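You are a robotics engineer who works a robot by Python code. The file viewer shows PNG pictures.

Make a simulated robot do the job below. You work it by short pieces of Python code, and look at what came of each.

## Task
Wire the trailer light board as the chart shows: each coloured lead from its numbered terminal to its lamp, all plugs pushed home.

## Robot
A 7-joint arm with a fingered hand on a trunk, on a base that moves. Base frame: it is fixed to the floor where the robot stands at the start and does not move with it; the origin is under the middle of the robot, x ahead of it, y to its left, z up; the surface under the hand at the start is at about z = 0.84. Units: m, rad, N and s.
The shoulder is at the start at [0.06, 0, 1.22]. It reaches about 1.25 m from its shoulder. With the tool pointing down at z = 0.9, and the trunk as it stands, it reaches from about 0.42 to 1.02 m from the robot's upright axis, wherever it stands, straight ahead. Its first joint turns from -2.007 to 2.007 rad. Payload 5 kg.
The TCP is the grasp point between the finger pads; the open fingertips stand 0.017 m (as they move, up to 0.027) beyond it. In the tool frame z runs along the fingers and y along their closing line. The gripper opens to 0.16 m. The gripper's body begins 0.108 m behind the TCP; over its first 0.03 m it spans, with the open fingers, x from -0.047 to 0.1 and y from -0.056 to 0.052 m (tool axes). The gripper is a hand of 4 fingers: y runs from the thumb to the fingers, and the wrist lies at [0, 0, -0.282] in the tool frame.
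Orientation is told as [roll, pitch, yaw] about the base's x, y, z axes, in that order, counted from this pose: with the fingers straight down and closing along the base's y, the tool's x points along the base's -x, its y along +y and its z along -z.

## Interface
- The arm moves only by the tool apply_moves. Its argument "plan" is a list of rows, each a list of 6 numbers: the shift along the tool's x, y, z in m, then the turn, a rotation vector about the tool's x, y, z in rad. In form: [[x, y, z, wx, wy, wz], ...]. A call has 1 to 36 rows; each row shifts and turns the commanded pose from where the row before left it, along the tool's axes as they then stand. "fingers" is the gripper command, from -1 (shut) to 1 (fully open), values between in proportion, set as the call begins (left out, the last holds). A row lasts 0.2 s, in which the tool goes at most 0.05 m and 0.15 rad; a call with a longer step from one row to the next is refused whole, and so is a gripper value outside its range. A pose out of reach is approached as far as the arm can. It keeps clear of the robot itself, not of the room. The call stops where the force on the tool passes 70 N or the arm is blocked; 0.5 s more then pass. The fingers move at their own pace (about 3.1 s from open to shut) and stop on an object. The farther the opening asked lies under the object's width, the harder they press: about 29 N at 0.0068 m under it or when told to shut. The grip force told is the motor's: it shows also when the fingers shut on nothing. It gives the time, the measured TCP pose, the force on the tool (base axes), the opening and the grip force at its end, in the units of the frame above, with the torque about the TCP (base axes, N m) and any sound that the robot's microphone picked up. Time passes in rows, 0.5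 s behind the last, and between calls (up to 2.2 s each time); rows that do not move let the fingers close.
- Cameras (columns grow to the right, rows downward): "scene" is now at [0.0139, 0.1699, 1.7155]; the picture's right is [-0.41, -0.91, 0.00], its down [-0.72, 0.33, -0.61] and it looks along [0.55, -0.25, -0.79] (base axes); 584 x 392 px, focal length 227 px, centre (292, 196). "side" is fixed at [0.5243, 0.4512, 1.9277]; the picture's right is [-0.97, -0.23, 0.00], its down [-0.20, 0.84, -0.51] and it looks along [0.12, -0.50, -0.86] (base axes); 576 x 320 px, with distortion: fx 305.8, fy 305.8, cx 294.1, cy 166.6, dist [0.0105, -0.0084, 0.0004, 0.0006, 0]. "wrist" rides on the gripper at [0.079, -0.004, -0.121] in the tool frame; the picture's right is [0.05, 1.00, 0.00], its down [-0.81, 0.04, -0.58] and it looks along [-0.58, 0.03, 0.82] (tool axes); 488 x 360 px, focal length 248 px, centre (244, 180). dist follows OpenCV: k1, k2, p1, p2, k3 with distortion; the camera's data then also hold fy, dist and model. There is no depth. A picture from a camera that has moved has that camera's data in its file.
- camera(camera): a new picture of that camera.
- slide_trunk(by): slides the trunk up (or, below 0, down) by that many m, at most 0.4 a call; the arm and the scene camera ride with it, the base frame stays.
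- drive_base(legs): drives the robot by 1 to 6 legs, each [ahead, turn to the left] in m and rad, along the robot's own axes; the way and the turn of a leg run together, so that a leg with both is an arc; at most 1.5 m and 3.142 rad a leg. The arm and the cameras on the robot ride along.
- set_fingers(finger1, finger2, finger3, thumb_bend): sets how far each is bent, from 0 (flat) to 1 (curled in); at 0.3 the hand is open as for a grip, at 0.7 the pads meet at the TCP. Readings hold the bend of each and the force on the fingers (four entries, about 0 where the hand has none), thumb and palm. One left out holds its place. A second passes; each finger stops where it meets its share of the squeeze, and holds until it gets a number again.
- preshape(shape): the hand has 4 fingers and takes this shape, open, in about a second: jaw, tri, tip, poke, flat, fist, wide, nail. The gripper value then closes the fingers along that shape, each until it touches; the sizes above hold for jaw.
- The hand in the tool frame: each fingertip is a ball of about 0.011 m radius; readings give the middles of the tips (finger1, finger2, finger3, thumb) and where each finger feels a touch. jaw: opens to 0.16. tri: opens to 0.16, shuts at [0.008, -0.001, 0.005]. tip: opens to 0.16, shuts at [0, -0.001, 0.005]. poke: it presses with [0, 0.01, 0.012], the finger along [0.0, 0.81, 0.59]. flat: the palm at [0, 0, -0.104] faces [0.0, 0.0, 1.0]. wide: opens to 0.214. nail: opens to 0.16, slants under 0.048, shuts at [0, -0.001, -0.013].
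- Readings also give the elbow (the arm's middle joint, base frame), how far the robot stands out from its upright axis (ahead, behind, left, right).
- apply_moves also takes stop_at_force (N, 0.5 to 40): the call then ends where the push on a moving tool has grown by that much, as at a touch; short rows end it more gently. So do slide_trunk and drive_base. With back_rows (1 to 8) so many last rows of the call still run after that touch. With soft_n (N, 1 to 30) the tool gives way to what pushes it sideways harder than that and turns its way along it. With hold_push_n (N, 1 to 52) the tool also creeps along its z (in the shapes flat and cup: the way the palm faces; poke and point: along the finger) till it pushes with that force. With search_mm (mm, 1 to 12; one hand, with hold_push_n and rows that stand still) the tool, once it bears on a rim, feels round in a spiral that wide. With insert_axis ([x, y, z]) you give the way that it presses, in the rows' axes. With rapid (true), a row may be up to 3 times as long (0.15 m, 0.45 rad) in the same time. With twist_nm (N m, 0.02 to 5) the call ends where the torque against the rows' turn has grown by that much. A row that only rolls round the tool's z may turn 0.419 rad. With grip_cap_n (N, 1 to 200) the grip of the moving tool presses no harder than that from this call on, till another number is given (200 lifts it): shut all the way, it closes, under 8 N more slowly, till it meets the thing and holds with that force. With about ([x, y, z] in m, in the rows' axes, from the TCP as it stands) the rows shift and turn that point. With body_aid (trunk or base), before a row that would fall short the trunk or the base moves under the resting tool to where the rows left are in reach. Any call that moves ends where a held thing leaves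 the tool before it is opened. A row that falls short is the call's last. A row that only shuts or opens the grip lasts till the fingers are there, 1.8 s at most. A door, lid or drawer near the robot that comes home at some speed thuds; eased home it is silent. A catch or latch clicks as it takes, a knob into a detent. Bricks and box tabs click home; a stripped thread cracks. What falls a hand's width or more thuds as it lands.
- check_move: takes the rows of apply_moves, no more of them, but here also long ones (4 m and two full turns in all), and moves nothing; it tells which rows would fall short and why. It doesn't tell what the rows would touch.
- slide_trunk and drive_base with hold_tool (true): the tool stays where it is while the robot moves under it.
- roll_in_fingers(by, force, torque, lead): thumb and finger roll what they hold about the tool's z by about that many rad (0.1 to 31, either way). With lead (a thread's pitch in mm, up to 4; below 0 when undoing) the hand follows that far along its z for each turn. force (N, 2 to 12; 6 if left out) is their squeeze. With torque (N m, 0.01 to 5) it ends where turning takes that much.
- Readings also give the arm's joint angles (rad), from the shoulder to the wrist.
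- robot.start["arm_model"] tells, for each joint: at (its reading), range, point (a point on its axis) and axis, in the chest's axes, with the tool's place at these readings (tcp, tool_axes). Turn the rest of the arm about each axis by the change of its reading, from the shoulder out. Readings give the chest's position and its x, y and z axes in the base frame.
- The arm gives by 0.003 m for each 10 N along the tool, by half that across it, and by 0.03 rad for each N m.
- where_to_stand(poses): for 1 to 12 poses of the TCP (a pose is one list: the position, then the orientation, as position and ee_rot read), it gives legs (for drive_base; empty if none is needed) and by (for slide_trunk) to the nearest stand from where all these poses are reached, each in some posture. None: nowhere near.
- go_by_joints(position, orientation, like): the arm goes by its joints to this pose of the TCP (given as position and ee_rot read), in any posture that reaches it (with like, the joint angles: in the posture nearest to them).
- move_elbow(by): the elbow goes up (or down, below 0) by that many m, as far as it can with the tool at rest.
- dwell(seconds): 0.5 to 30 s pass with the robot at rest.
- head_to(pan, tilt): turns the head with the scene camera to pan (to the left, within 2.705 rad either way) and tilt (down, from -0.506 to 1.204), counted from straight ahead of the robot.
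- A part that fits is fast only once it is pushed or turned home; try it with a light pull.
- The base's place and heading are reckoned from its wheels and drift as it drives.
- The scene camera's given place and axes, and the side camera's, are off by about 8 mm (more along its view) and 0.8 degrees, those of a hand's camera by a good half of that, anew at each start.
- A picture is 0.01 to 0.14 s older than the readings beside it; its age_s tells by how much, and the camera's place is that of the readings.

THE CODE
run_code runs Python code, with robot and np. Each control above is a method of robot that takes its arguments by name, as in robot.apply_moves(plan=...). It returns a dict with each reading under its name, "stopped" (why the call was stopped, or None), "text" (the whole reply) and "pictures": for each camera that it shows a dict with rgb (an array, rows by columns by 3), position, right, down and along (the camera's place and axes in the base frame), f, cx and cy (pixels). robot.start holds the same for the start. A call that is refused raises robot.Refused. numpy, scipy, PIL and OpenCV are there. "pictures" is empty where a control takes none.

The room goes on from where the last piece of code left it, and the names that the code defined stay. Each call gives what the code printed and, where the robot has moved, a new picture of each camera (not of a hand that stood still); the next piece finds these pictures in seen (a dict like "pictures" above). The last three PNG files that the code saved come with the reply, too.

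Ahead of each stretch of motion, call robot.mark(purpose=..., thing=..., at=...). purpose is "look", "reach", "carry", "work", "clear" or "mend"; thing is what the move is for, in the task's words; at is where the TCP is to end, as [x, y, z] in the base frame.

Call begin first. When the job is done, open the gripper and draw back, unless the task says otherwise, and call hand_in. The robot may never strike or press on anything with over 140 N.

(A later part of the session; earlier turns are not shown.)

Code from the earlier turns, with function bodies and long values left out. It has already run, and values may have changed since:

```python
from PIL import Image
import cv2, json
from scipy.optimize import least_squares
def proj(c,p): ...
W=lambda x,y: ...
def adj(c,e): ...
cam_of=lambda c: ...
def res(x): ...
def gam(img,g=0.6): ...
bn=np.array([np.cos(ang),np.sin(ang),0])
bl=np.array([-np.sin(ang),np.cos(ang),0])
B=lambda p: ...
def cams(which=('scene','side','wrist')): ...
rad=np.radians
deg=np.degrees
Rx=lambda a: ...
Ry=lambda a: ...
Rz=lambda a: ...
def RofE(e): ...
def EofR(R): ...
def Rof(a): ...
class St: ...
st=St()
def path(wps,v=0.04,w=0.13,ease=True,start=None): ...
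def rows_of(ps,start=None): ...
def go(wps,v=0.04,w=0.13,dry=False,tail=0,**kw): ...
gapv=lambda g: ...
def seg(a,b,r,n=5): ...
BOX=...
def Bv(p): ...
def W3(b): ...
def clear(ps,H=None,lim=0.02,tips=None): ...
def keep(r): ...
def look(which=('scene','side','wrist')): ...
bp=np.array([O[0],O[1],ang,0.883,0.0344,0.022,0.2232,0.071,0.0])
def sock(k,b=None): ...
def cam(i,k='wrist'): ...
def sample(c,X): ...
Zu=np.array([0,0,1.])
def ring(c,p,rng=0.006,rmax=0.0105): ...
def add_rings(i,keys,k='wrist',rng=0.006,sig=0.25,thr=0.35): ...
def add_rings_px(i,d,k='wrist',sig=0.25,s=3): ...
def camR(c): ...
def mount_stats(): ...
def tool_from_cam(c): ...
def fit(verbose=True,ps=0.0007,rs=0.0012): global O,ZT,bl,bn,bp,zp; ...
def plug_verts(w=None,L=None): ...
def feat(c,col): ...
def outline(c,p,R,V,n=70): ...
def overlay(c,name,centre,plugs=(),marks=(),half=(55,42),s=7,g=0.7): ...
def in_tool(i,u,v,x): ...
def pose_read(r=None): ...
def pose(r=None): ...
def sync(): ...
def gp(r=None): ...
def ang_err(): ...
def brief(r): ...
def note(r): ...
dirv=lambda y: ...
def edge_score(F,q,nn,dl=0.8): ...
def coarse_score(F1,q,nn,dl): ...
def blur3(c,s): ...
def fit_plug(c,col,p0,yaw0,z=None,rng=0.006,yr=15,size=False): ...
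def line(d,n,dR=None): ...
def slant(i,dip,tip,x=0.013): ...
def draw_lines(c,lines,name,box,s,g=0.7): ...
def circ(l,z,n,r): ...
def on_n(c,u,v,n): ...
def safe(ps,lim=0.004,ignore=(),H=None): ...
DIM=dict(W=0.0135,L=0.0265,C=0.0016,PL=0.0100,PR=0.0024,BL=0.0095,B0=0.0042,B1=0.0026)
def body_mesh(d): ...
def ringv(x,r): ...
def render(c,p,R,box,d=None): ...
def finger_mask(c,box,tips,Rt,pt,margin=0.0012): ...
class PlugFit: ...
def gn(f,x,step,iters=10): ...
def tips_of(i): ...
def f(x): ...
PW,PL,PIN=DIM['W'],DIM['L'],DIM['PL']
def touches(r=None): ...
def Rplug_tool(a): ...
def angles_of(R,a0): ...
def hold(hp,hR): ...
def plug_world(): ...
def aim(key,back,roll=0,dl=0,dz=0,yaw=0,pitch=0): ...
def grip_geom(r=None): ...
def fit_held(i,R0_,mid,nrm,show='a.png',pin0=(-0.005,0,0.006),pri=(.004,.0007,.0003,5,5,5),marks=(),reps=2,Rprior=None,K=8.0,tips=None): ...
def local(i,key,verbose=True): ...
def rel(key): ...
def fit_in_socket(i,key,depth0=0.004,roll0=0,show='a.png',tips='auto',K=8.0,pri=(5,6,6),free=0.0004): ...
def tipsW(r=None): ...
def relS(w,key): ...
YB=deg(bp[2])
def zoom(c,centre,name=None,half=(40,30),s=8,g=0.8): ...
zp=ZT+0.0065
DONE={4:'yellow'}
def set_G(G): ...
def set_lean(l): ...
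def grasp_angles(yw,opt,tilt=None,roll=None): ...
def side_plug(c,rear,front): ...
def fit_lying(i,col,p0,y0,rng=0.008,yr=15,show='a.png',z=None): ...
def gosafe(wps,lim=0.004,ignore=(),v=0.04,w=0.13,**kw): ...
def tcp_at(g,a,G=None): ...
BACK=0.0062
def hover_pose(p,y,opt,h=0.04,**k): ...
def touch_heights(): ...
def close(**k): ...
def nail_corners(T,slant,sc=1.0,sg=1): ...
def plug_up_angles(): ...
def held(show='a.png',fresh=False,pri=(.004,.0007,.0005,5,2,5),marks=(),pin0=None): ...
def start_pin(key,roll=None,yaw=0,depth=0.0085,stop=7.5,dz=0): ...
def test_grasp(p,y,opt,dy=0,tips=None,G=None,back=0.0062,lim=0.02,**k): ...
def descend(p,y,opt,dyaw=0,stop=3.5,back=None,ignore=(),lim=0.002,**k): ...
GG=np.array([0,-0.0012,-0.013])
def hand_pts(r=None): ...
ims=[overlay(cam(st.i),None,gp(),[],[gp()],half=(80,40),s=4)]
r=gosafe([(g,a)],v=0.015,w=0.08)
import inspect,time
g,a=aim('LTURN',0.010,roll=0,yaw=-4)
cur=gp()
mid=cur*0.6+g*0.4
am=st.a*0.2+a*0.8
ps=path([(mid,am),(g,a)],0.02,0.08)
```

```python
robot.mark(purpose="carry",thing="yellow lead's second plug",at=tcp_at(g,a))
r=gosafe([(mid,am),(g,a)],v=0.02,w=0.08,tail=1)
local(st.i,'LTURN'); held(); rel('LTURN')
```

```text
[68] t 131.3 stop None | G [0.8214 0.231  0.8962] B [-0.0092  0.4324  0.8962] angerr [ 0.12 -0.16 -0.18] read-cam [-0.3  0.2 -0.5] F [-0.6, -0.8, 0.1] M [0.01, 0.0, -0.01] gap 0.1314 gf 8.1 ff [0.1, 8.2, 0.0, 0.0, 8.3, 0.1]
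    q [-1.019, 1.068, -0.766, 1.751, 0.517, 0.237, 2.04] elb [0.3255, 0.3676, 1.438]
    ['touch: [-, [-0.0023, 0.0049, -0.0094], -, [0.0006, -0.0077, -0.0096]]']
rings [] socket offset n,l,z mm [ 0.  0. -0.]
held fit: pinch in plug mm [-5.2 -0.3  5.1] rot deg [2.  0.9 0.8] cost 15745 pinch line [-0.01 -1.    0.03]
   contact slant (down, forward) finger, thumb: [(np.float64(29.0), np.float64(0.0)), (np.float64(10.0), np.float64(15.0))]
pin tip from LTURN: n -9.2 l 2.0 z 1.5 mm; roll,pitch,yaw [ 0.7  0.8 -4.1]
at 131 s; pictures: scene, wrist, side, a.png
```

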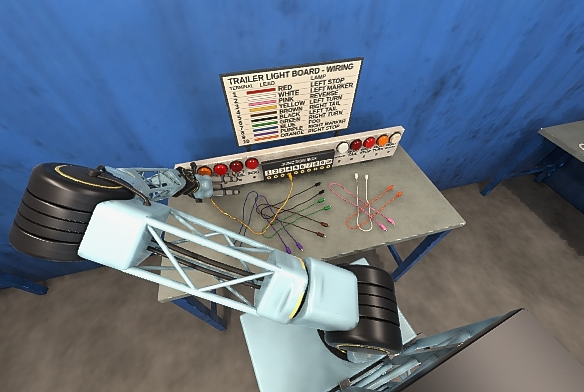

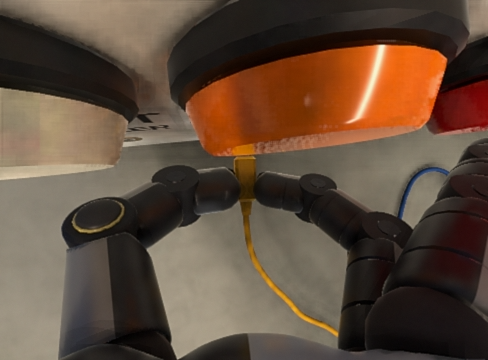

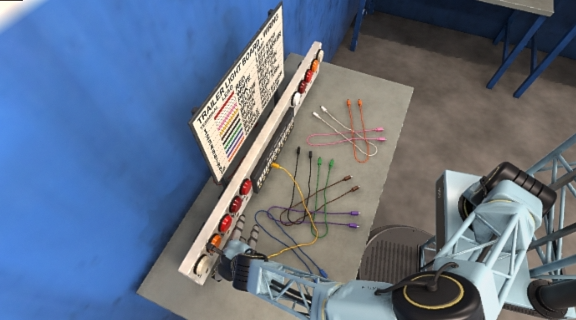

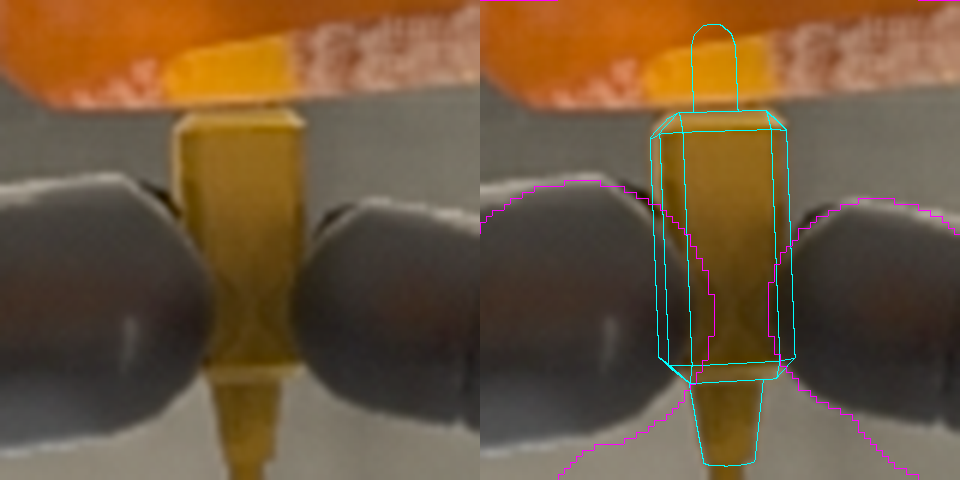

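```python
g,a=aim('LTURN',0.004,roll=0,yaw=-4)
ps=path([(g,a)],0.005,0.05,ease=False); p1,R1=ps[-1]
for d in (0.004,0.0075,0.011): print(d,safe([(p1+bn*d,R1)],0.008))
```

```text
0.004 {'f1-lampsL': (0.0051, 0), 'cam-lampsL': (0.0058, 0)}
0.0075 {'f1-lampsL': (0.002, 0), 'cam-board': (0.0069, 0), 'cam-lampsL': (0.0058, 0)}
0.011 {'f1-board': (0.0071, 0), 'f1-lampsL': (-0.0013, 0), 'th2-board': (0.0073, 0), 'cam-board': (0.005, 0), 'cam-lampsL': (0.0058, 0)}
at 131 s; pictures: none, as the robot has not moved
```

```python
start_pin('LTURN',roll=0,yaw=-4)
```

```text
[69] t 134.1 stop stopped in row 11: the force on the tool changed by as much as was asked; the commanded pose now lies on the row's line, as far along as the tool got | G [0.834  0.2275 0.8945] B [0.0038 0.431  0.8945] angerr [-0.03  0.12 -0.06] read-cam [0.9 1.  0.8] F [-1.9, 1.1, 0.8] M [0.0, 0.0, 0.04] gap 0.1315 gf 9.2 ff [0.1, 8.2, 0.1, 0.1, 9.5, 0.0]
    q [-1.018, 1.094, -0.785, 1.721, 0.513, 0.251, 2.044] elb [0.329, 0.3722, 1.4265]
    ['touch: [-, [-0.0024, 0.0048, -0.0095], -, [0.0011, -0.0077, -0.0081]]', "stopped in row 11: the force on the tool changed by as much as was asked; the commanded pose now lies on the row's line, as far along as the tool got"]
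rings [] socket offset n,l,z mm [0. 0. 0.]
pin tip from LTURN: n 3.8 l 0.5 z 0.1 mm; roll,pitch,yaw [-0.1  0.1 -4.1]
LTURN: pin in by 0.4 of 9.5 mm; off l,z [-0.1  0. ] roll,pitch,yaw [ 9.4 -6.2 -4.3] cost 2500
   tips [[-27.2, -11.5, 9.5], [-24.2, 20.0, 7.1]]
at 134 s; pictures: scene, wrist, side, a.png
```

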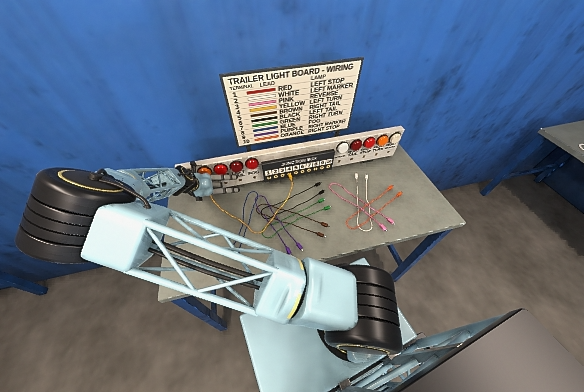

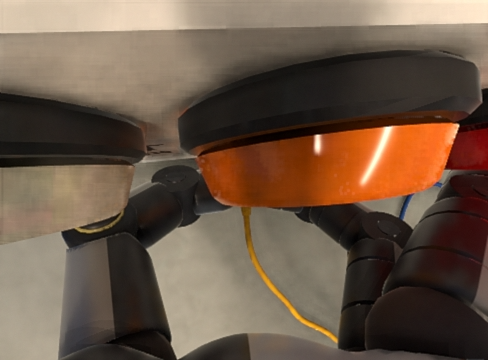

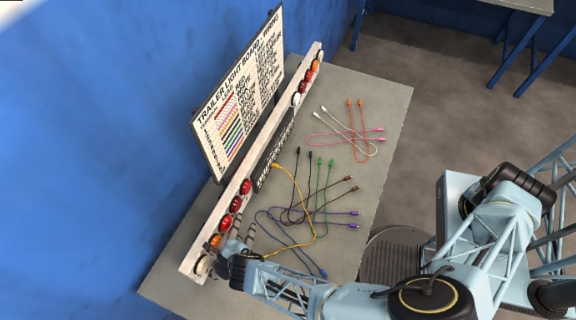

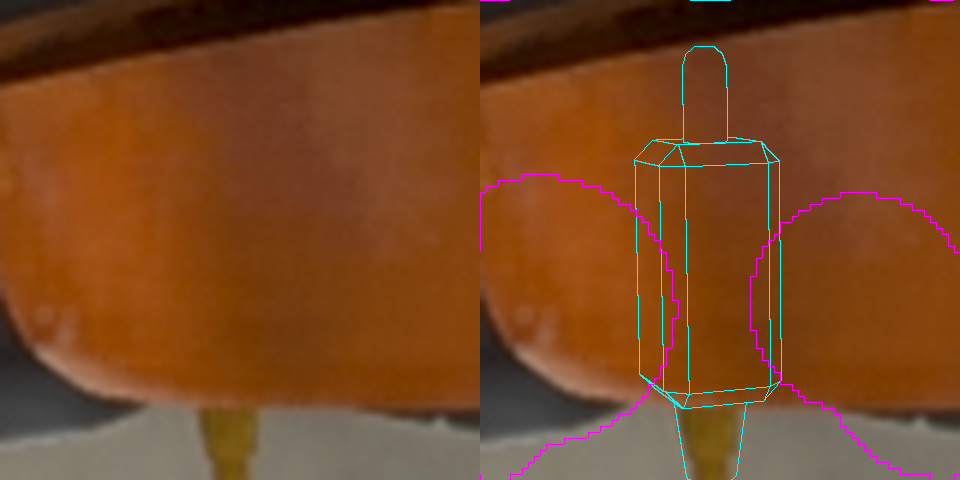

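```python
from PIL import Image
ims=[]
for i in (st.i-1,st.i):
    c=cam(i); im=Image.fromarray(gam(c['rgb']) if False else c['rgb']).crop((215,170,280,250)).resize((520,640),Image.BICUBIC); ims.append(np.array(im))
Image.fromarray(np.hstack(ims)).save('a.png')
print(st.i, [ (np.round(l['force'],1)) for l in st.log[-2:]] if 'force' in st.log[-1] else st.log[-1].keys())
print(st.r['text'])
```

```text
69 [array([-0.6, -0.8,  0.1]), array([-1.9,  1.1,  0.8])]
t: 134.1
position: [0.8122, 0.2309, 0.8933]
ee_rot: [0.159, 0.585, 2.91]
force: [-1.9, 1.1, 0.8]
moment: [0.0, 0.0, 0.04]
finger_gap: 0.1315
grasp_force: 9.2
shape: fingers
bend: [0.0, 0.74, 0.01, 0.58]
finger forces: [0.1, 8.2, 0.1, 0.1, 9.5, 0.0]
fingertips: [[0.0299, 0.1258, -0.016], [0.0, 0.0131, -0.0117], [-0.0293, 0.1252, -0.0145], [-0.0004, -0.0186, -0.0142]]
touch: [-, [-0.0024, 0.0048, -0.0095], -, [0.0011, -0.0077, -0.0081]]
joint angles: [-1.018, 1.094, -0.785, 1.721, 0.513, 0.251, 2.044]
elbow: [0.329, 0.3722, 1.4265]
joints allow a turn about the tool's z of: [1.571, -6.283]
trunk travel left (down, up): [-0.58, 0.41]
robot x, y, heading: [0.0026, 0.0031, 0.003]
stands out: [0.835, 0.31, 0.463, 0.35]
chest position: [0.0007, 0.0007, 1.2247]
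chest axes: [[1.0, -0.0004, 0.0001], [0.0004, 1.0, -0.0002], [-0.0001, 0.0002, 1.0]]
head pan, tilt: [-0.424, 0.916]
stopped in row 11: the force on the tool changed by as much as was asked; the commanded pose now lies on the row's line, as far along as the tool got
at 134 s; pictures: a.png
```

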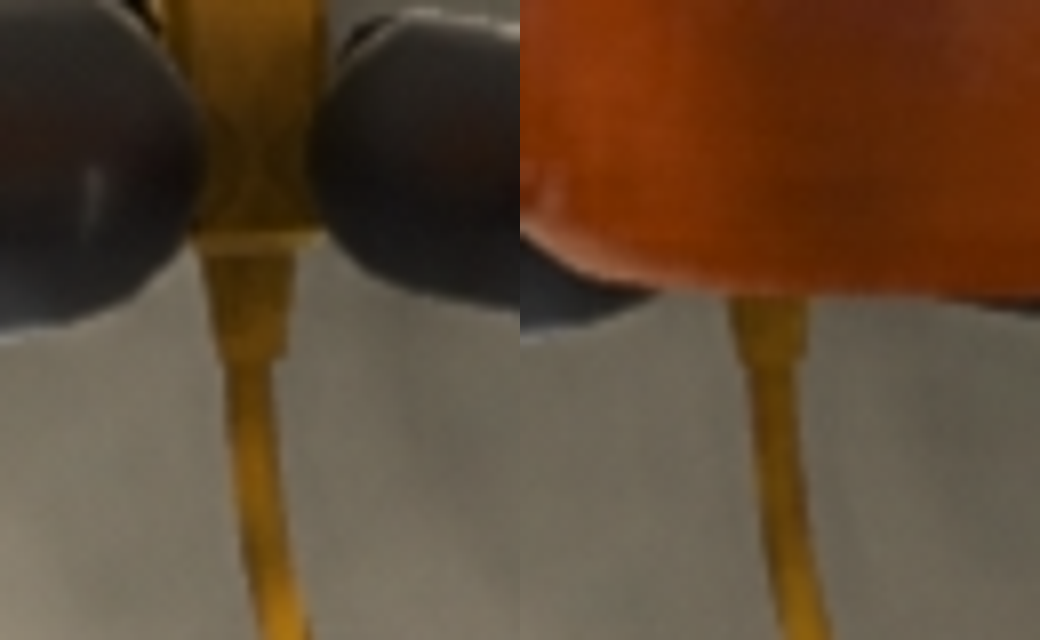

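```python
for l in st.log[-14:]:
    print(round(l['t'],1),l.get('shape'),l['finger_gap'],l['grasp_force'],l['bend'],np.round(np.array(l['fingertips'])*1e3,1).tolist())
print(BOX)
print(st.a,GG,BACK)
```

```text
107.9 fingers 0.1064 0.1 [0.0, 0.5, 0.03, 0.81] [[30.0, 126.0, -16.0], [-0.4, 50.7, 6.5], [-30.2, 123.3, -13.2], [-0.7, 9.3, -10.3]]
110.6 fingers 0.1077 4.2 [0.0, 0.5, 0.03, 0.78] [[30.0, 126.0, -16.0], [-0.4, 50.7, 6.5], [-30.2, 123.3, -13.2], [0.3, 8.3, -5.3]]
111.9 fingers 0.1078 14.6 [0.0, 0.57, 0.03, 0.77] [[30.0, 126.0, -16.0], [-0.2, 37.0, 4.7], [-30.2, 123.3, -13.2], [0.3, 8.3, -5.3]]
113.6 fingers 0.1064 2.4 [0.0, 0.53, 0.03, 0.8] [[30.0, 126.0, -16.0], [0.0, 46.5, 4.2], [-30.2, 123.3, -13.2], [-0.2, 8.8, -9.7]]
114.5 fingers 0.107 5.1 [0.0, 0.57, 0.03, 0.8] [[30.0, 126.0, -16.0], [0.2, 38.2, 6.2], [-30.2, 123.3, -13.2], [0.3, 7.7, -9.6]]
117.0 fingers 0.1077 6.2 [0.0, 0.58, 0.03, 0.8] [[30.0, 126.0, -16.0], [0.3, 35.4, 5.9], [-30.2, 123.3, -13.2], [0.1, 7.9, -8.6]]
118.7 fingers 0.1076 0.0 [0.0, 0.49, 0.03, 0.8] [[30.0, 126.0, -16.0], [-0.3, 52.5, 5.7], [-30.2, 123.3, -13.2], [0.1, 7.9, -8.6]]
121.4 nail 0.0247 0.0 [0.02, 0.7, 0.01, 0.54] [[29.3, 124.2, -15.2], [-0.2, 22.3, -12.4], [-29.5, 124.9, -14.0], [-0.1, -25.4, -13.9]]
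124.8 nail 0.0244 0.1 [0.02, 0.7, 0.01, 0.55] [[29.4, 124.8, -15.2], [-0.2, 22.3, -12.4], [-29.5, 124.9, -14.0], [0.0, -23.8, -14.0]]
126.7 nail 0.0076 9.6 [0.21, 0.74, 0.11, 0.58] [[30.1, 101.6, 1.6], [0.1, 13.3, -13.1], [-29.9, 113.5, -5.8], [-0.3, -18.2, -14.4]]
127.7 fingers 0.1313 8.7 [0.0, 0.73, 0.0, 0.58] [[29.9, 125.8, -16.0], [0.0, 13.1, -11.7], [-29.6, 126.0, -16.4], [-0.5, -16.7, -13.9]]
129.9 fingers 0.1314 8.7 [0.0, 0.73, 0.01, 0.58] [[29.9, 125.8, -16.0], [0.0, 13.1, -11.7], [-29.3, 125.2, -14.5], [-0.5, -16.7, -13.9]]
131.3 fingers 0.1314 8.1 [0.0, 0.73, 0.01, 0.58] [[29.9, 125.8, -16.0], [0.0, 13.1, -11.7], [-29.3, 125.2, -14.5], [-0.5, -16.7, -13.9]]
134.1 fingers 0.1315 9.2 [0.0, 0.74, 0.01, 0.58] [[29.9, 125.8, -16.0], [0.0, 13.1, -11.7], [-29.3, 125.2, -14.5], [-0.4, -18.6, -14.2]]
{'board': ([0, -0.545, 0.859], [0.032, 0.545, 1.028]), 'jbox': ([-0.022, -0.177, 0.87], [0, 0.177, 0.988]), 'lampsL': ([-0.021, 0.19, 0.963], [0, 0.532, 1.024]), 'lampsR': ([-0.021, -0.532, 0.963], [0, -0.19, 1.024]), 'chart': ([0.055, -0.272, 1.03], [0.075, 0.272, 1.365]), 'postL': ([0.065, 0.195, 0.82], [0.095, 0.235, 1.33]), 'postR': ([0.065, -0.235, 0.82], [0.095, -0.195, 1.33]), 'wall': ([0.2, -3, 0], [1, 3, 3]), 'table': ([-0.462, -0.652, 0.79], [0.2, 0.652, 0.841])}
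[-196.6923  -33.9384    5.0096    3.    ] [ 0.     -0.0012 -0.013 ] 0.0062
at 134 s; pictures: none, as the robot has not moved
```

```python
TC=np.array([[0.0001,0.0085,-0.0131],[-0.0003,-0.0125,-0.0144]])   # nail tips, shut
def level_angles(tilt,yaw=0,roll=0,lean=3.,tc=None):
    tc=TC if tc is None else tc
    y0=deg(bp[2])-(180 if tilt<0 else 0)
    def f(x):
        d=Rof([x[0],tilt,x[1],lean])@(tc[0]-tc[1]); d=d/np.linalg.norm(d)
        sg=np.sign(d@bl)
        return [-sg*(d@bn)-np.sin(rad(yaw)),sg*d[2]-np.sin(rad(roll))]
    x=least_squares(f,[y0,0.]).x; return np.array([x[0],tilt,x[1],lean])
a=level_angles(-50); print(a)
G0=st.G.copy(); set_G([0,-0.0016,-0.0137])
g=sock('LTURN')-bn*0.0455+bl*0.0005
cur=gp(); mid=cur-bn*0.012
ps=path([(mid,st.a*0.7+a*0.3),(g,a)],0.012,0.09)
print(len(ps),safe(ps,0.006)); print(B(cur),B(g))
print(robot.check_move(plan=rows_of(ps))['text'])
```

```text
[-190.9464  -50.       -0.4858    3.    ]
6 {}
[-0.0261  0.4337  0.9035] [-0.0455  0.431   0.8944]
every row is in reach
fingertips at the last pose, as now bent (base frame): [[0.773, 0.109, 0.922], [0.783, 0.222, 0.894], [0.736, 0.117, 0.876], [0.788, 0.252, 0.894]]
at 134 s; pictures: scene, wrist, side
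```

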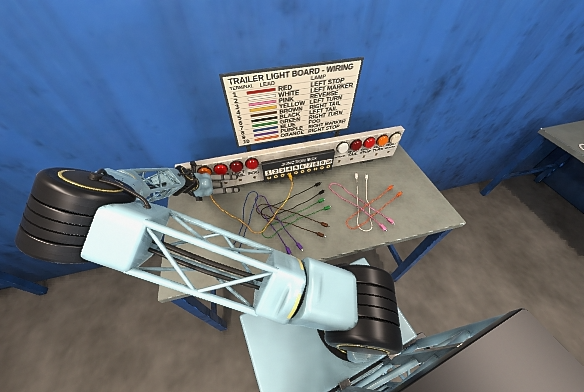

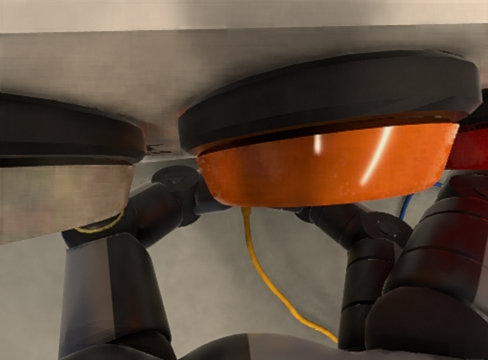

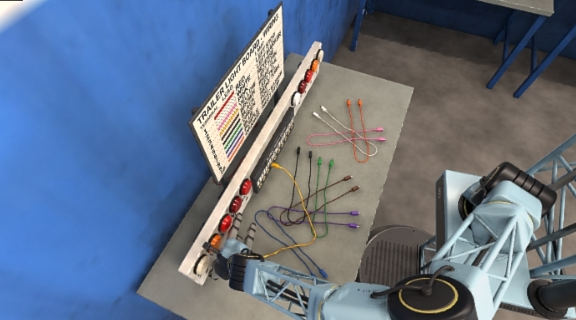

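```python
robot.mark(purpose="work",thing="yellow lead's second plug: tips behind it to push it home",at=tcp_at(g,a))
r=robot.apply_moves(plan=[[0.]*6]*3+rows_of(ps)+[[0.]*6],fingers=gapv(0.024)); st.a=np.array(a); note(r)
local(st.i,'LTURN'); st.inp=fit_in_socket(st.i,'LTURN',depth0=0.0035,roll0=0,pri=(8,4,8)); print('   tips',relS(tipsW()[[1,3]],'LTURN').tolist())
```

```text
[70] t 137.3 stop None | G [0.7868 0.2345 0.8949] B [-0.0439  0.4299  0.8949] angerr [-0.03  0.4   0.22] read-cam [-0.2  0.5  0.3] F [0.1, 0.0, -0.1] M [0.02, -0.01, 0.0] gap 0.0226 gf 0.1 ff [0.0, 0.1, 0.0, 0.0, 0.1, 0.0]
    q [-1.04, 1.08, -0.688, 1.929, 0.534, -0.274, 2.058] elb [0.3169, 0.384, 1.4334]
rings ['LSTOP', 'LMARK'] socket offset n,l,z mm [ 0.5 -0.2 -0.1]
LTURN: pin in by 4.1 of 9.5 mm; off l,z [0.4 0.4] roll,pitch,yaw [-1.  -1.5 -2.5] cost 8420
   tips [[-44.0, -25.2, 0.3], [-42.8, 23.3, 0.5]]
at 137 s; pictures: scene, wrist, side, a.png
```

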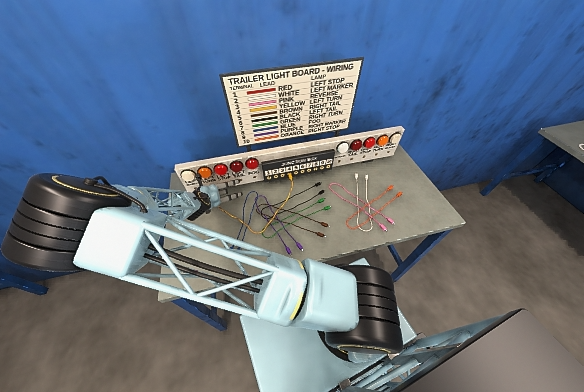

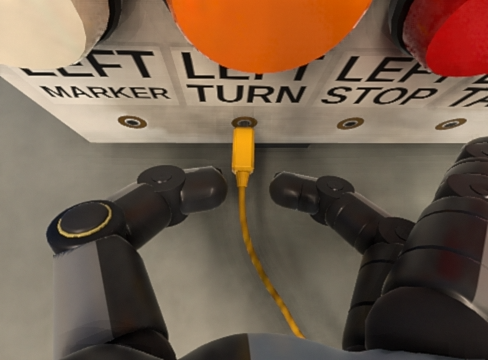

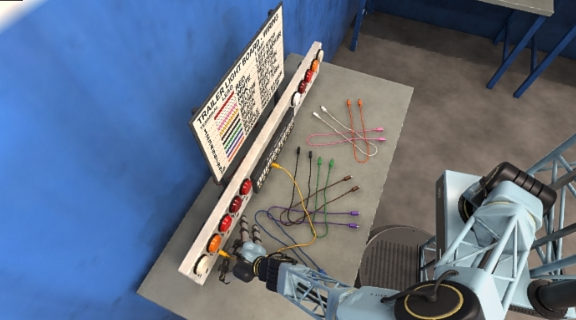

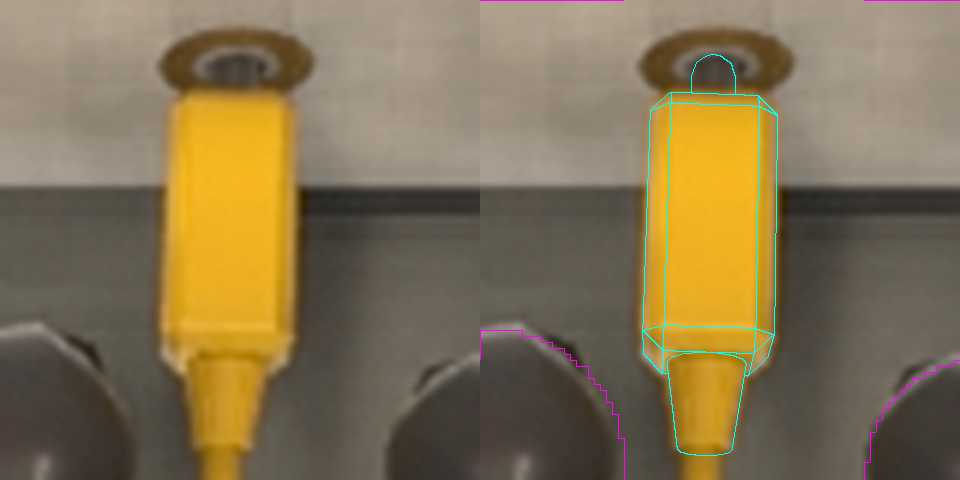

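```python
p,R=st.inp; boot=p-R[:,0]*(PL/2+0.0125)
print(relS(np.array([boot,gp()]),'LTURN'))
d=boot-gp(); d[2]=sock('LTURN')[2]+st.soff[2]-gp()[2]; print(d*1e3)
r=robot.apply_moves(plan=line(d,2)+[[0.]*6],fingers=-1)
r=robot.set_fingers(finger1=0,finger3=0); note(r)
local(st.i,'LTURN'); st.inp=fit_in_socket(st.i,'LTURN',depth0=0.0035,roll0=0,pri=(8,4,8)); print('   tips',relS(tipsW()[[1,3]],'LTURN').tolist(),r['fingertips'])
```

```text
[[-44.8   2.2  -0.9]
 [-43.9  -0.6   0.6]]
[-0.3953  2.8643 -0.6754]
[71] t 139.5 stop None | G [0.7863 0.2379 0.8941] B [-0.045   0.4331  0.8941] angerr [-0.13 -0.02  0.33] read-cam [-1.4  1.3 -0. ] F [-0.2, 0.0, -0.2] M [0.02, 0.01, 0.03] gap 0.127 gf 22.5 ff [0.0, 22.8, 0.1, 0.0, 23.0, 0.0]
    q [-1.052, 1.089, -0.695, 1.925, 0.548, -0.276, 2.058] elb [0.309, 0.3837, 1.4287]
    ['mean force: [0.19, -0.03, 0.23]', 'touch: [-, [0.0052, 0.0047, -0.0011], -, [0.0061, -0.0081, -0.0003]]']
rings ['LSTOP', 'LMARK'] socket offset n,l,z mm [-0.  -0.3 -0.5]
LTURN: pin in by 4.3 of 9.5 mm; off l,z [-0.   0.2] roll,pitch,yaw [-3.8 -4.  -3.5] cost 7352
   tips [[-43.0, -10.7, -1.5], [-44.0, 17.2, -1.4]] [[0.0304, 0.1227, -0.013], [0.0005, 0.0116, -0.0107], [-0.0298, 0.124, -0.0137], [-0.0004, -0.0162, -0.0131]]
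at 140 s; pictures: scene, wrist, side, a.png
```

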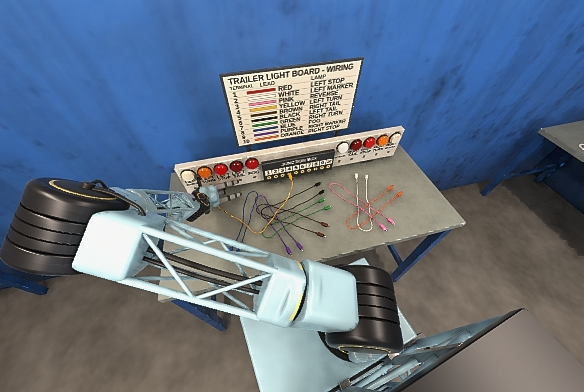

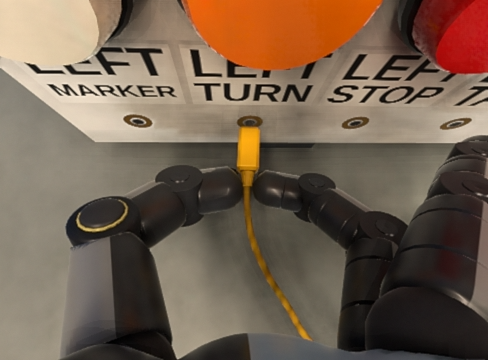

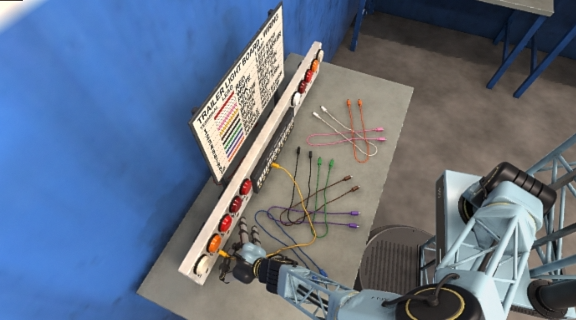

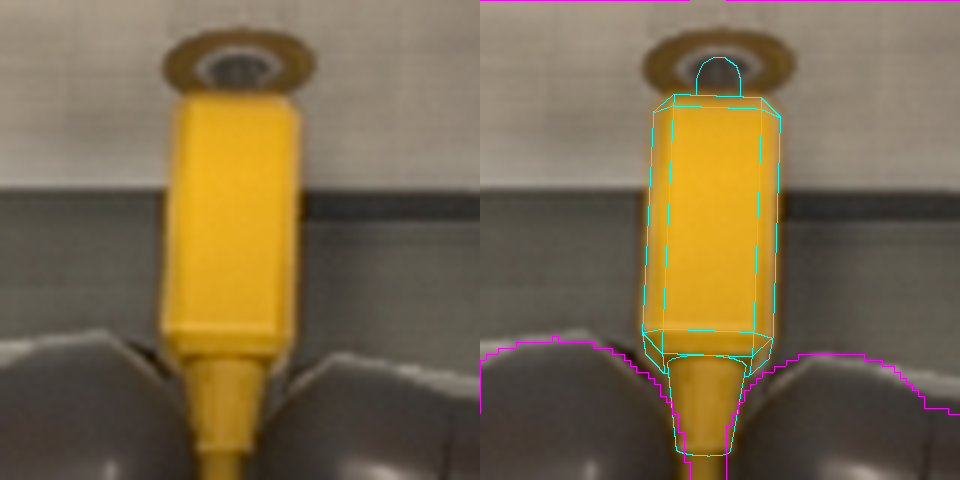

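```python
robot.mark(purpose="work",thing="yellow lead's second plug: push home in LEFT TURN",at=[float(x) for x in pose()[0]+bn*0.005])
r=robot.apply_moves(plan=line(bn*0.021-bl*0.0015+Zu*0.0005,9)+[[0.]*6],stop_at_force=24); note(r)
local(st.i,'LTURN'); st.inp=fit_in_socket(st.i,'LTURN',depth0=0.007,roll0=0,pri=(8,4,8)); print('   tips',relS(tipsW()[[1,3]],'LTURN').tolist(),r['fingertips'])
```

```text
[72] t 142.2 stop stopped in row 10: the force on the tool changed by as much as was asked; the commanded pose now lies on the row's line, as far along as the tool got | G [0.7958 0.2346 0.8936] B [-0.0351  0.4316  0.8936] angerr [-0.36  0.07  0.69] read-cam [-0.2  1.   0.9] F [-6.8, 2.6, 2.9] M [-0.01, -0.06, 0.07] gap 0.1293 gf 28.9 ff [0.0, 27.1, 0.1, 0.0, 29.9, 0.1]
    q [-1.028, 1.093, -0.686, 1.906, 0.539, -0.274, 2.042] elb [0.3195, 0.377, 1.424]
    ['touch: [-, [0.0017, 0.0061, -0.0041], -, [0.0037, -0.0068, -0.0038]]', 'heard: snap', "stopped in row 10: the force on the tool changed by as much as was asked; the commanded pose now lies on the row's line, as far along as the tool got"]
rings [] socket offset n,l,z mm [ 0.  0. -0.]
LTURN: pin in by 7.1 of 9.5 mm; off l,z [0.2 0.2] roll,pitch,yaw [-0.9 -1.4 -0.2] cost 8073
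   tips [[-33.5, -13.6, -0.9], [-34.4, 15.9, -1.6]] [[0.0299, 0.1249, -0.0145], [0.001, 0.013, -0.0116], [-0.03, 0.1252, -0.015], [-0.0003, -0.0164, -0.0135]]
at 142 s; pictures: scene, wrist, side, a.png
```

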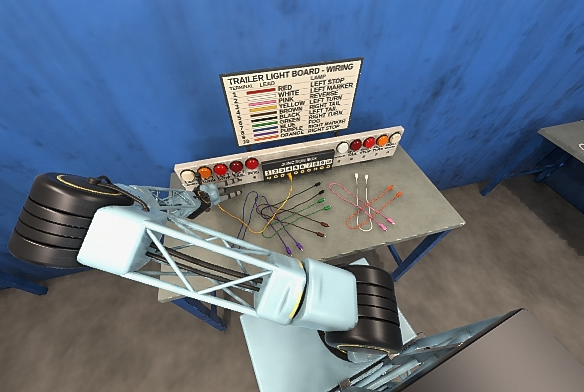

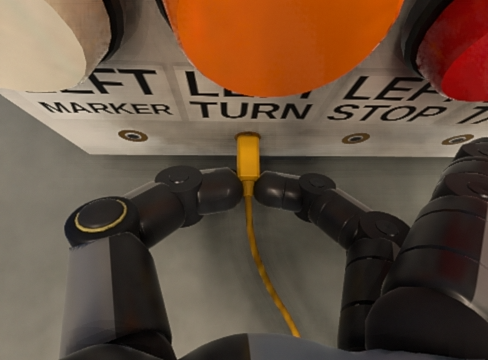

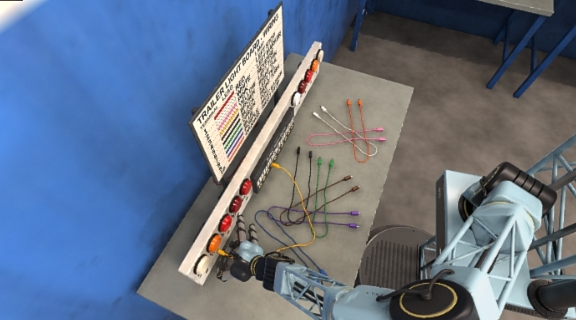

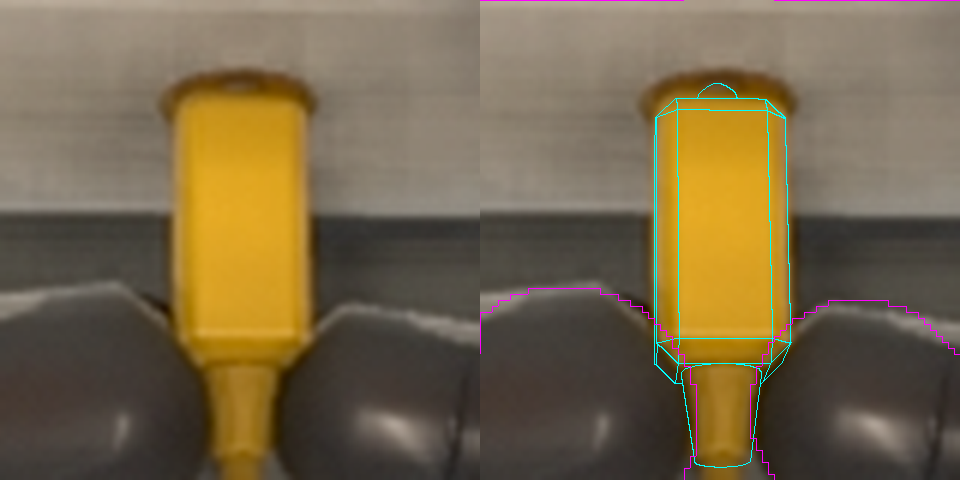

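```python
def topview(k='side',i=None,name='b.png',n0=-0.47,n1=0.2,l0=-0.66,l1=0.66,s=1000,z=0.846):
    c=cam(st.i if i is None else i,k)
    L,N=np.meshgrid(np.arange(l1,l0,-1/s),np.arange(n1,n0,-1/s))
    P=W3([0,0,z])+N[...,None]*bn+L[...,None]*bl
    uv=proj(c,P.reshape(-1,3)).reshape(*N.shape,2).astype(np.float32)
    im=cv2.remap(c['rgb'],uv[...,0],uv[...,1],cv2.INTER_CUBIC)
    for l in np.arange(np.ceil(l0*10)/10,l1,0.1): cv2.putText(im,f'{l:.1f}',(int((l1-l)*s)-10,im.shape[0]-4),0,0.4,(255,255,0),1); cv2.line(im,(int((l1-l)*s),im.shape[0]-25),(int((l1-l)*s),im.shape[0]-16),(255,255,0))
    for n in np.arange(np.ceil(n0*10)/10,n1,0.1): cv2.putText(im,f'{n:.1f}',(12,int((n1-n)*s)+4),0,0.4,(255,255,0),1); cv2.line(im,(0,int((n1-n)*s)),(9,int((n1-n)*s)),(255,255,0))
    Image.fromarray(im).save(name)
import cv2
robot.mark(purpose="work",thing="yellow lead's second plug: light pull",at=[float(x) for x in pose()[0]-bn*0.002])
r=robot.apply_moves(plan=line(-bn*0.0062,2)+[[0.]*6]*2); note(r)
st.inp=fit_in_socket(st.i,'LTURN',depth0=0.007,roll0=0,pri=(8,4,8))
topview()
```

```text
[73] t 143.2 stop None | G [0.7951 0.2347 0.8942] B [-0.0357  0.4315  0.8942] angerr [-0.26  0.01  0.5 ] read-cam [-1.3  1.2 -0.8] F [5.7, 0.3, 2.0] M [-0.03, 0.02, 0.06] gap 0.1294 gf 22.5 ff [0.1, 22.6, 0.1, 0.0, 23.1, 0.0]
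    q [-1.031, 1.091, -0.686, 1.909, 0.546, -0.276, 2.04] elb [0.3182, 0.3767, 1.4275]
    ['mean force: [5.74, 0.39, 2.44]', 'touch: [-, [0.0023, 0.005, -0.0022], -, [0.0039, -0.0085, -0.0025]]']
LTURN: pin in by 8.8 of 9.5 mm; off l,z [ 0.1 -0.1] roll,pitch,yaw [ 2.7 -5.3 -0.3] cost 7385
at 143 s; pictures: scene, wrist, side, a.png, b.png
```

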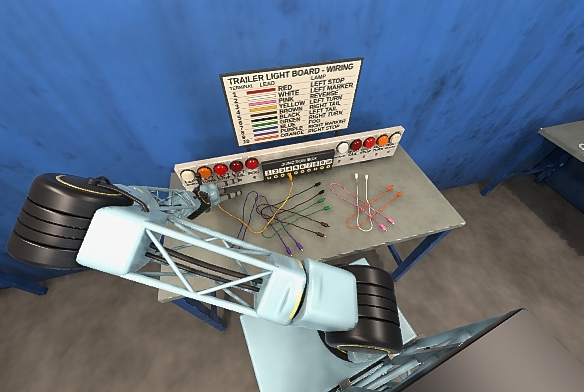

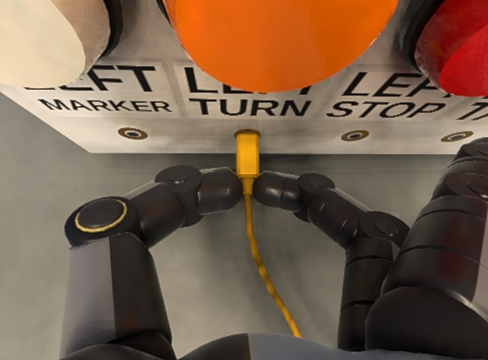

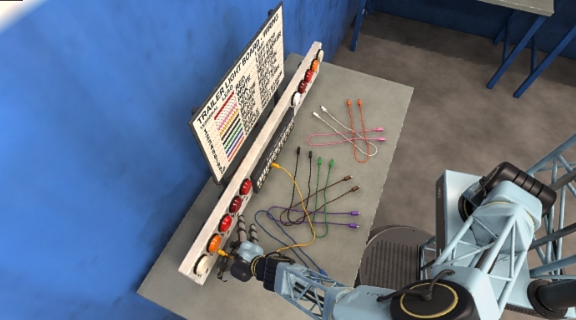

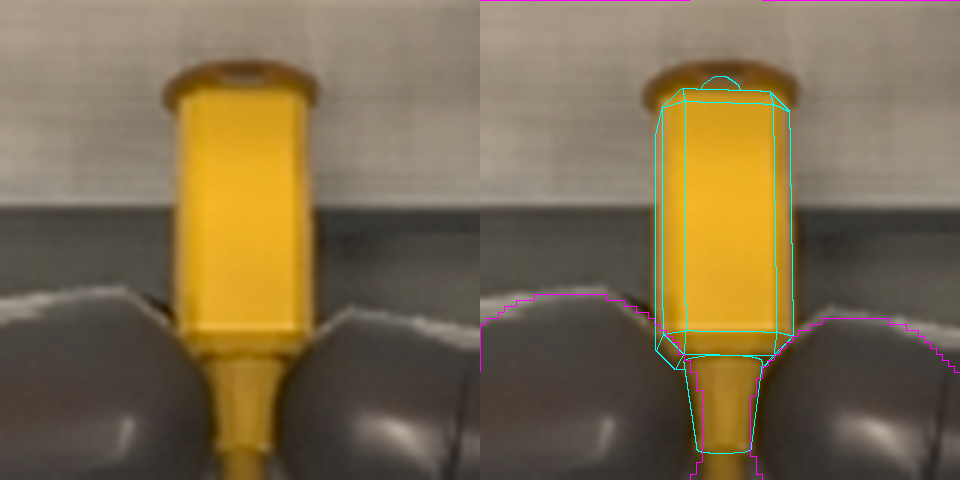

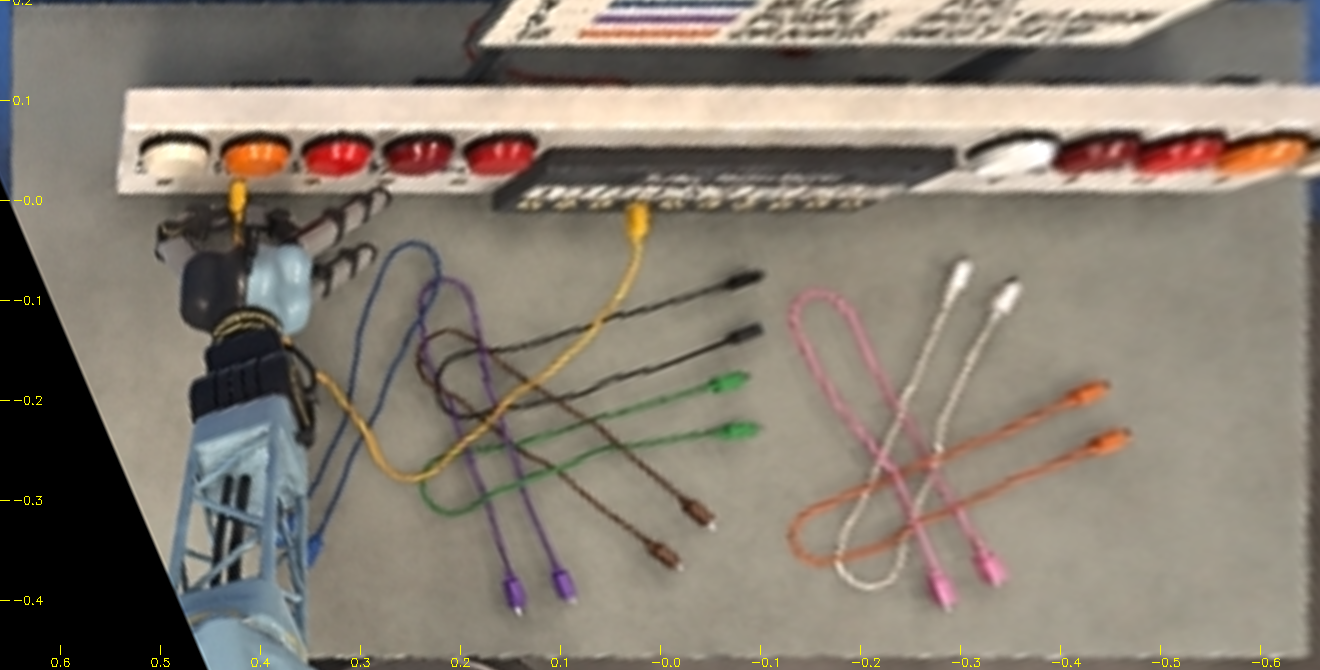

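```python
DONE['LTURN']='yellow'
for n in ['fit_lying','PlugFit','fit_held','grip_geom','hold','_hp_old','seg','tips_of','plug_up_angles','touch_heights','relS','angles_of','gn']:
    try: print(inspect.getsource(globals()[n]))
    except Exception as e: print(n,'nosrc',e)
print(DIM,PL,PIN)
```

```text
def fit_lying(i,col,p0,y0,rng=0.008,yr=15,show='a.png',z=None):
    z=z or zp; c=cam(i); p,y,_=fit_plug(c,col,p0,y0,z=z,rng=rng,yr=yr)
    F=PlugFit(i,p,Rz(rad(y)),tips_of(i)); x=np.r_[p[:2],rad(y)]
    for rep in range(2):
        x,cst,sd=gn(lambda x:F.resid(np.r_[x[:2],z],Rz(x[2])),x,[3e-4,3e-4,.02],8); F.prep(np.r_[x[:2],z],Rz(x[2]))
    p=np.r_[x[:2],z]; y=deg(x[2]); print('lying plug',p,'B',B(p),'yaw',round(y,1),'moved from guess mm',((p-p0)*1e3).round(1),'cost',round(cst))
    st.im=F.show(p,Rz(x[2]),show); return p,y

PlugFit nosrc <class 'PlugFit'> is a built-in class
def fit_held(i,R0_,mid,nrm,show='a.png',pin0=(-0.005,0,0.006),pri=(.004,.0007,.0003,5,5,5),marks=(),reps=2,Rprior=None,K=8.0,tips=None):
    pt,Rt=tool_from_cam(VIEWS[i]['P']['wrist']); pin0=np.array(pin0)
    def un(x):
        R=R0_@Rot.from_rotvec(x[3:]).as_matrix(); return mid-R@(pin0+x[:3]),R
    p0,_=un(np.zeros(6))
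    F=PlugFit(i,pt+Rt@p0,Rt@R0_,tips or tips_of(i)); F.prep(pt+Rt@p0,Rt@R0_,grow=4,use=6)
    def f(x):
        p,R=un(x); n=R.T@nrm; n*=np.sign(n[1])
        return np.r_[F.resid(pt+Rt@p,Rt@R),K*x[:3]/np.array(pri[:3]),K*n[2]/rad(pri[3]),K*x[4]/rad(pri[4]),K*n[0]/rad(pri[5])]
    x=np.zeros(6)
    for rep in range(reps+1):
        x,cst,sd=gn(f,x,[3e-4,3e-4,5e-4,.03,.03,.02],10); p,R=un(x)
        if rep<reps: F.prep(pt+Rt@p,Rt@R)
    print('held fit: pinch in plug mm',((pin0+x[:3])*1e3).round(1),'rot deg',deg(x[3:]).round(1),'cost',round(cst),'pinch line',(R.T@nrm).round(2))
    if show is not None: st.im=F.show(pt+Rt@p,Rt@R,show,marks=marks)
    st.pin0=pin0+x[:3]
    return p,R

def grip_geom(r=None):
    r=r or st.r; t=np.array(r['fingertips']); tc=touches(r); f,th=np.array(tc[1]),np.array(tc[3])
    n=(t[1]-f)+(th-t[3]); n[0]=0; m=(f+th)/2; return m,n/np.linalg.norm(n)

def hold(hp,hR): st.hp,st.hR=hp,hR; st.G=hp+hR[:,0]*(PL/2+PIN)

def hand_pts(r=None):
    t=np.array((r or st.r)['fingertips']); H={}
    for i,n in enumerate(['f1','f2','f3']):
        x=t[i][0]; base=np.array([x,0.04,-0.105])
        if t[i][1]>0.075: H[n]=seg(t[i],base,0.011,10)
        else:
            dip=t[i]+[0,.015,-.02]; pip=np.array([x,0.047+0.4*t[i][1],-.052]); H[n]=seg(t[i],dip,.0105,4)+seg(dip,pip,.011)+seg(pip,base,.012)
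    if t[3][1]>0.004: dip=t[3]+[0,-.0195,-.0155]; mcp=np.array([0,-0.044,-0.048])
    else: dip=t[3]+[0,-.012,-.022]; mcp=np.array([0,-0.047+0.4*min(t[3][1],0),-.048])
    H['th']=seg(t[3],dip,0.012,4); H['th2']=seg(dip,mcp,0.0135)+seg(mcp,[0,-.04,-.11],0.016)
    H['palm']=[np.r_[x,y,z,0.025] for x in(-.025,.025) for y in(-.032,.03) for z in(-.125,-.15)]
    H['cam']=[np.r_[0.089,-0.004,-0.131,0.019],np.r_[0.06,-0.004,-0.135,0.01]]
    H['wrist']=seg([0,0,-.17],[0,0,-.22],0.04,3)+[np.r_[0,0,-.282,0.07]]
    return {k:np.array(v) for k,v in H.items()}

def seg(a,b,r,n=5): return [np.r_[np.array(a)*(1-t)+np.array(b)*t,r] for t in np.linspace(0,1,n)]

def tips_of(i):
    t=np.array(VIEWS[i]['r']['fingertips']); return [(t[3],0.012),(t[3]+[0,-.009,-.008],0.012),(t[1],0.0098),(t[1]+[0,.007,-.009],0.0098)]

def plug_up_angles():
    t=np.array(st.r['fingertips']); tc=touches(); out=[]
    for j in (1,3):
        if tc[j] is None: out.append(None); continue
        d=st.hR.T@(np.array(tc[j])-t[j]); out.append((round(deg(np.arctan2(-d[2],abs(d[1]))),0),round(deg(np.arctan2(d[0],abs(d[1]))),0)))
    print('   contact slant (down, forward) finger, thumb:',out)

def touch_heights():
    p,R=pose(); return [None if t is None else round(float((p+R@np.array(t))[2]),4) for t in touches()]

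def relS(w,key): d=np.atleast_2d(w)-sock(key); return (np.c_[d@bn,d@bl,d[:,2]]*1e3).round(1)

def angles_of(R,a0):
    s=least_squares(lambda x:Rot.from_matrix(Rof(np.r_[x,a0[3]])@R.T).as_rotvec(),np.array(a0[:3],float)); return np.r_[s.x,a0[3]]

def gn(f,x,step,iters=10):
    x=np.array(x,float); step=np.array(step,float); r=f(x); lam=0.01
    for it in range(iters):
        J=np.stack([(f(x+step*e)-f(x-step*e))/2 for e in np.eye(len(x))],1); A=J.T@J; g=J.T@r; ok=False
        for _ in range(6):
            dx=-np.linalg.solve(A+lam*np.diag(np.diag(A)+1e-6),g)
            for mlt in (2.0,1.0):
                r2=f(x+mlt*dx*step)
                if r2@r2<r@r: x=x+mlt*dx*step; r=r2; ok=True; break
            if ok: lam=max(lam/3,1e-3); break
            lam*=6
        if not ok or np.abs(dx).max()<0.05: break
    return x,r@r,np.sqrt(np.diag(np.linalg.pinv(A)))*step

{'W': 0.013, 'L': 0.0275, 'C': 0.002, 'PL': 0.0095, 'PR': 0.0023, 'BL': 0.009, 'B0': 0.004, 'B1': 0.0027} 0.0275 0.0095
at 143 s; pictures: none, as the robot has not moved
```

```python
def topzoom(n,l,half=0.09,k='side',i=None,name='b.png',s=4000):
    c=cam(st.i if i is None else i,k); n1,n0,l1,l0=n+half,n-half,l+half*1.4,l-half*1.4
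    L,N=np.meshgrid(np.arange(l1,l0,-1/s),np.arange(n1,n0,-1/s))
    P=W3([0,0,zp+0.002])+N[...,None]*bn+L[...,None]*bl
    uv=proj(c,P.reshape(-1,3)).reshape(*N.shape,2).astype(np.float32)
    im=cv2.remap(c['rgb'],uv[...,0],uv[...,1],cv2.INTER_CUBIC)
    for ll in np.arange(np.ceil(l0*50)/50,l1,0.02):
        for nn in np.arange(np.ceil(n0*50)/50,n1,0.02): cv2.circle(im,(int((l1-ll)*s),int((n1-nn)*s)),1,(255,255,0),-1)
        cv2.putText(im,f'{ll:.2f}',(int((l1-ll)*s)-18,im.shape[0]-4),0,0.4,(255,255,0),1)
    for nn in np.arange(np.ceil(n0*50)/50,n1,0.02): cv2.putText(im,f'{nn:.2f}',(2,int((n1-nn)*s)+4),0,0.4,(255,255,0),1)
    for key,(p,y) in LY.items():
        q=[B(p+dirv(y)*t) for t in (-PL/2,PL/2+PIN)]
        cv2.line(im,*[(int((l1-b[1])*s),int((n1-b[0])*s)) for b in q],(0,255,255),1)
    Image.fromarray(im).save(name)
def ly(n,l,y): return (W3([n,l,zp]),y)
LY={'black1':ly(-0.081,-0.081,-85),'black2':ly(-0.134,-0.083,-82),'green1':ly(-0.182,-0.068,-87),'green2':ly(-0.230,-0.078,-97),
    'brown1':ly(-0.311,-0.036,-138),'brown2':ly(-0.355,-0.002,-136),'purple1':ly(-0.384,0.099,-170),'purple2':ly(-0.392,0.147,-176),
    'blue1':ly(-0.352,0.352,150),'blue2':ly(-0.329,0.398,150),'white1':ly(-0.075,-0.299,-30),'white2':ly(-0.097,-0.346,-37),
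    'orange1':ly(-0.193,-0.427,-80),'orange2':ly(-0.241,-0.448,-82),'pink1':ly(-0.367,-0.329,-162),'pink2':ly(-0.388,-0.281,-170)}
topzoom(-0.27,-0.02,half=0.13,s=3000)
def obstacles():
    C={k:(p-dirv(y)*(PL/2+0.004),p+dirv(y)*(PL/2),0.0075) for k,(p,y) in LY.items()}
    for k in DONE: C[f'plug{k}']=(sock(k),sock(k)-bn*0.037,0.0078)
    return C
_safe_old=safe
def safe(ps,lim=0.004,ignore=(),H=None):
    H=H or hand_pts(); bad=_safe_old(ps,lim,ignore,H); C=obstacles()
    for i,(p,R) in enumerate(ps):
        for n,h in H.items():
            w=p+h[:,:3]@R.T
            for k,(a,b,rr) in C.items():
                key=f'{n}-{k}'
                if k in ignore or key in ignore: continue
                t=np.clip((w-a)@(b-a)/((b-a)@(b-a)),0,1); d=(np.linalg.norm(w-a-t[:,None]*(b-a),axis=1)-h[:,3]-rr).min()
                if d<lim and d<bad.get(key,(9,))[0]: bad[key]=(round(float(d),4),i)
    return bad
NOPEN=[l for l in st.log if l.get('shape')=='nail' and l['finger_gap']>0.02][0]; HOPEN=hand_pts(NOPEN)
NSHUT=[l for l in st.log if abs(l['t']-131.3)<0.05][0]; HSHUT=hand_pts(NSHUT)
```

```text
at 143 s; pictures: b.png
```

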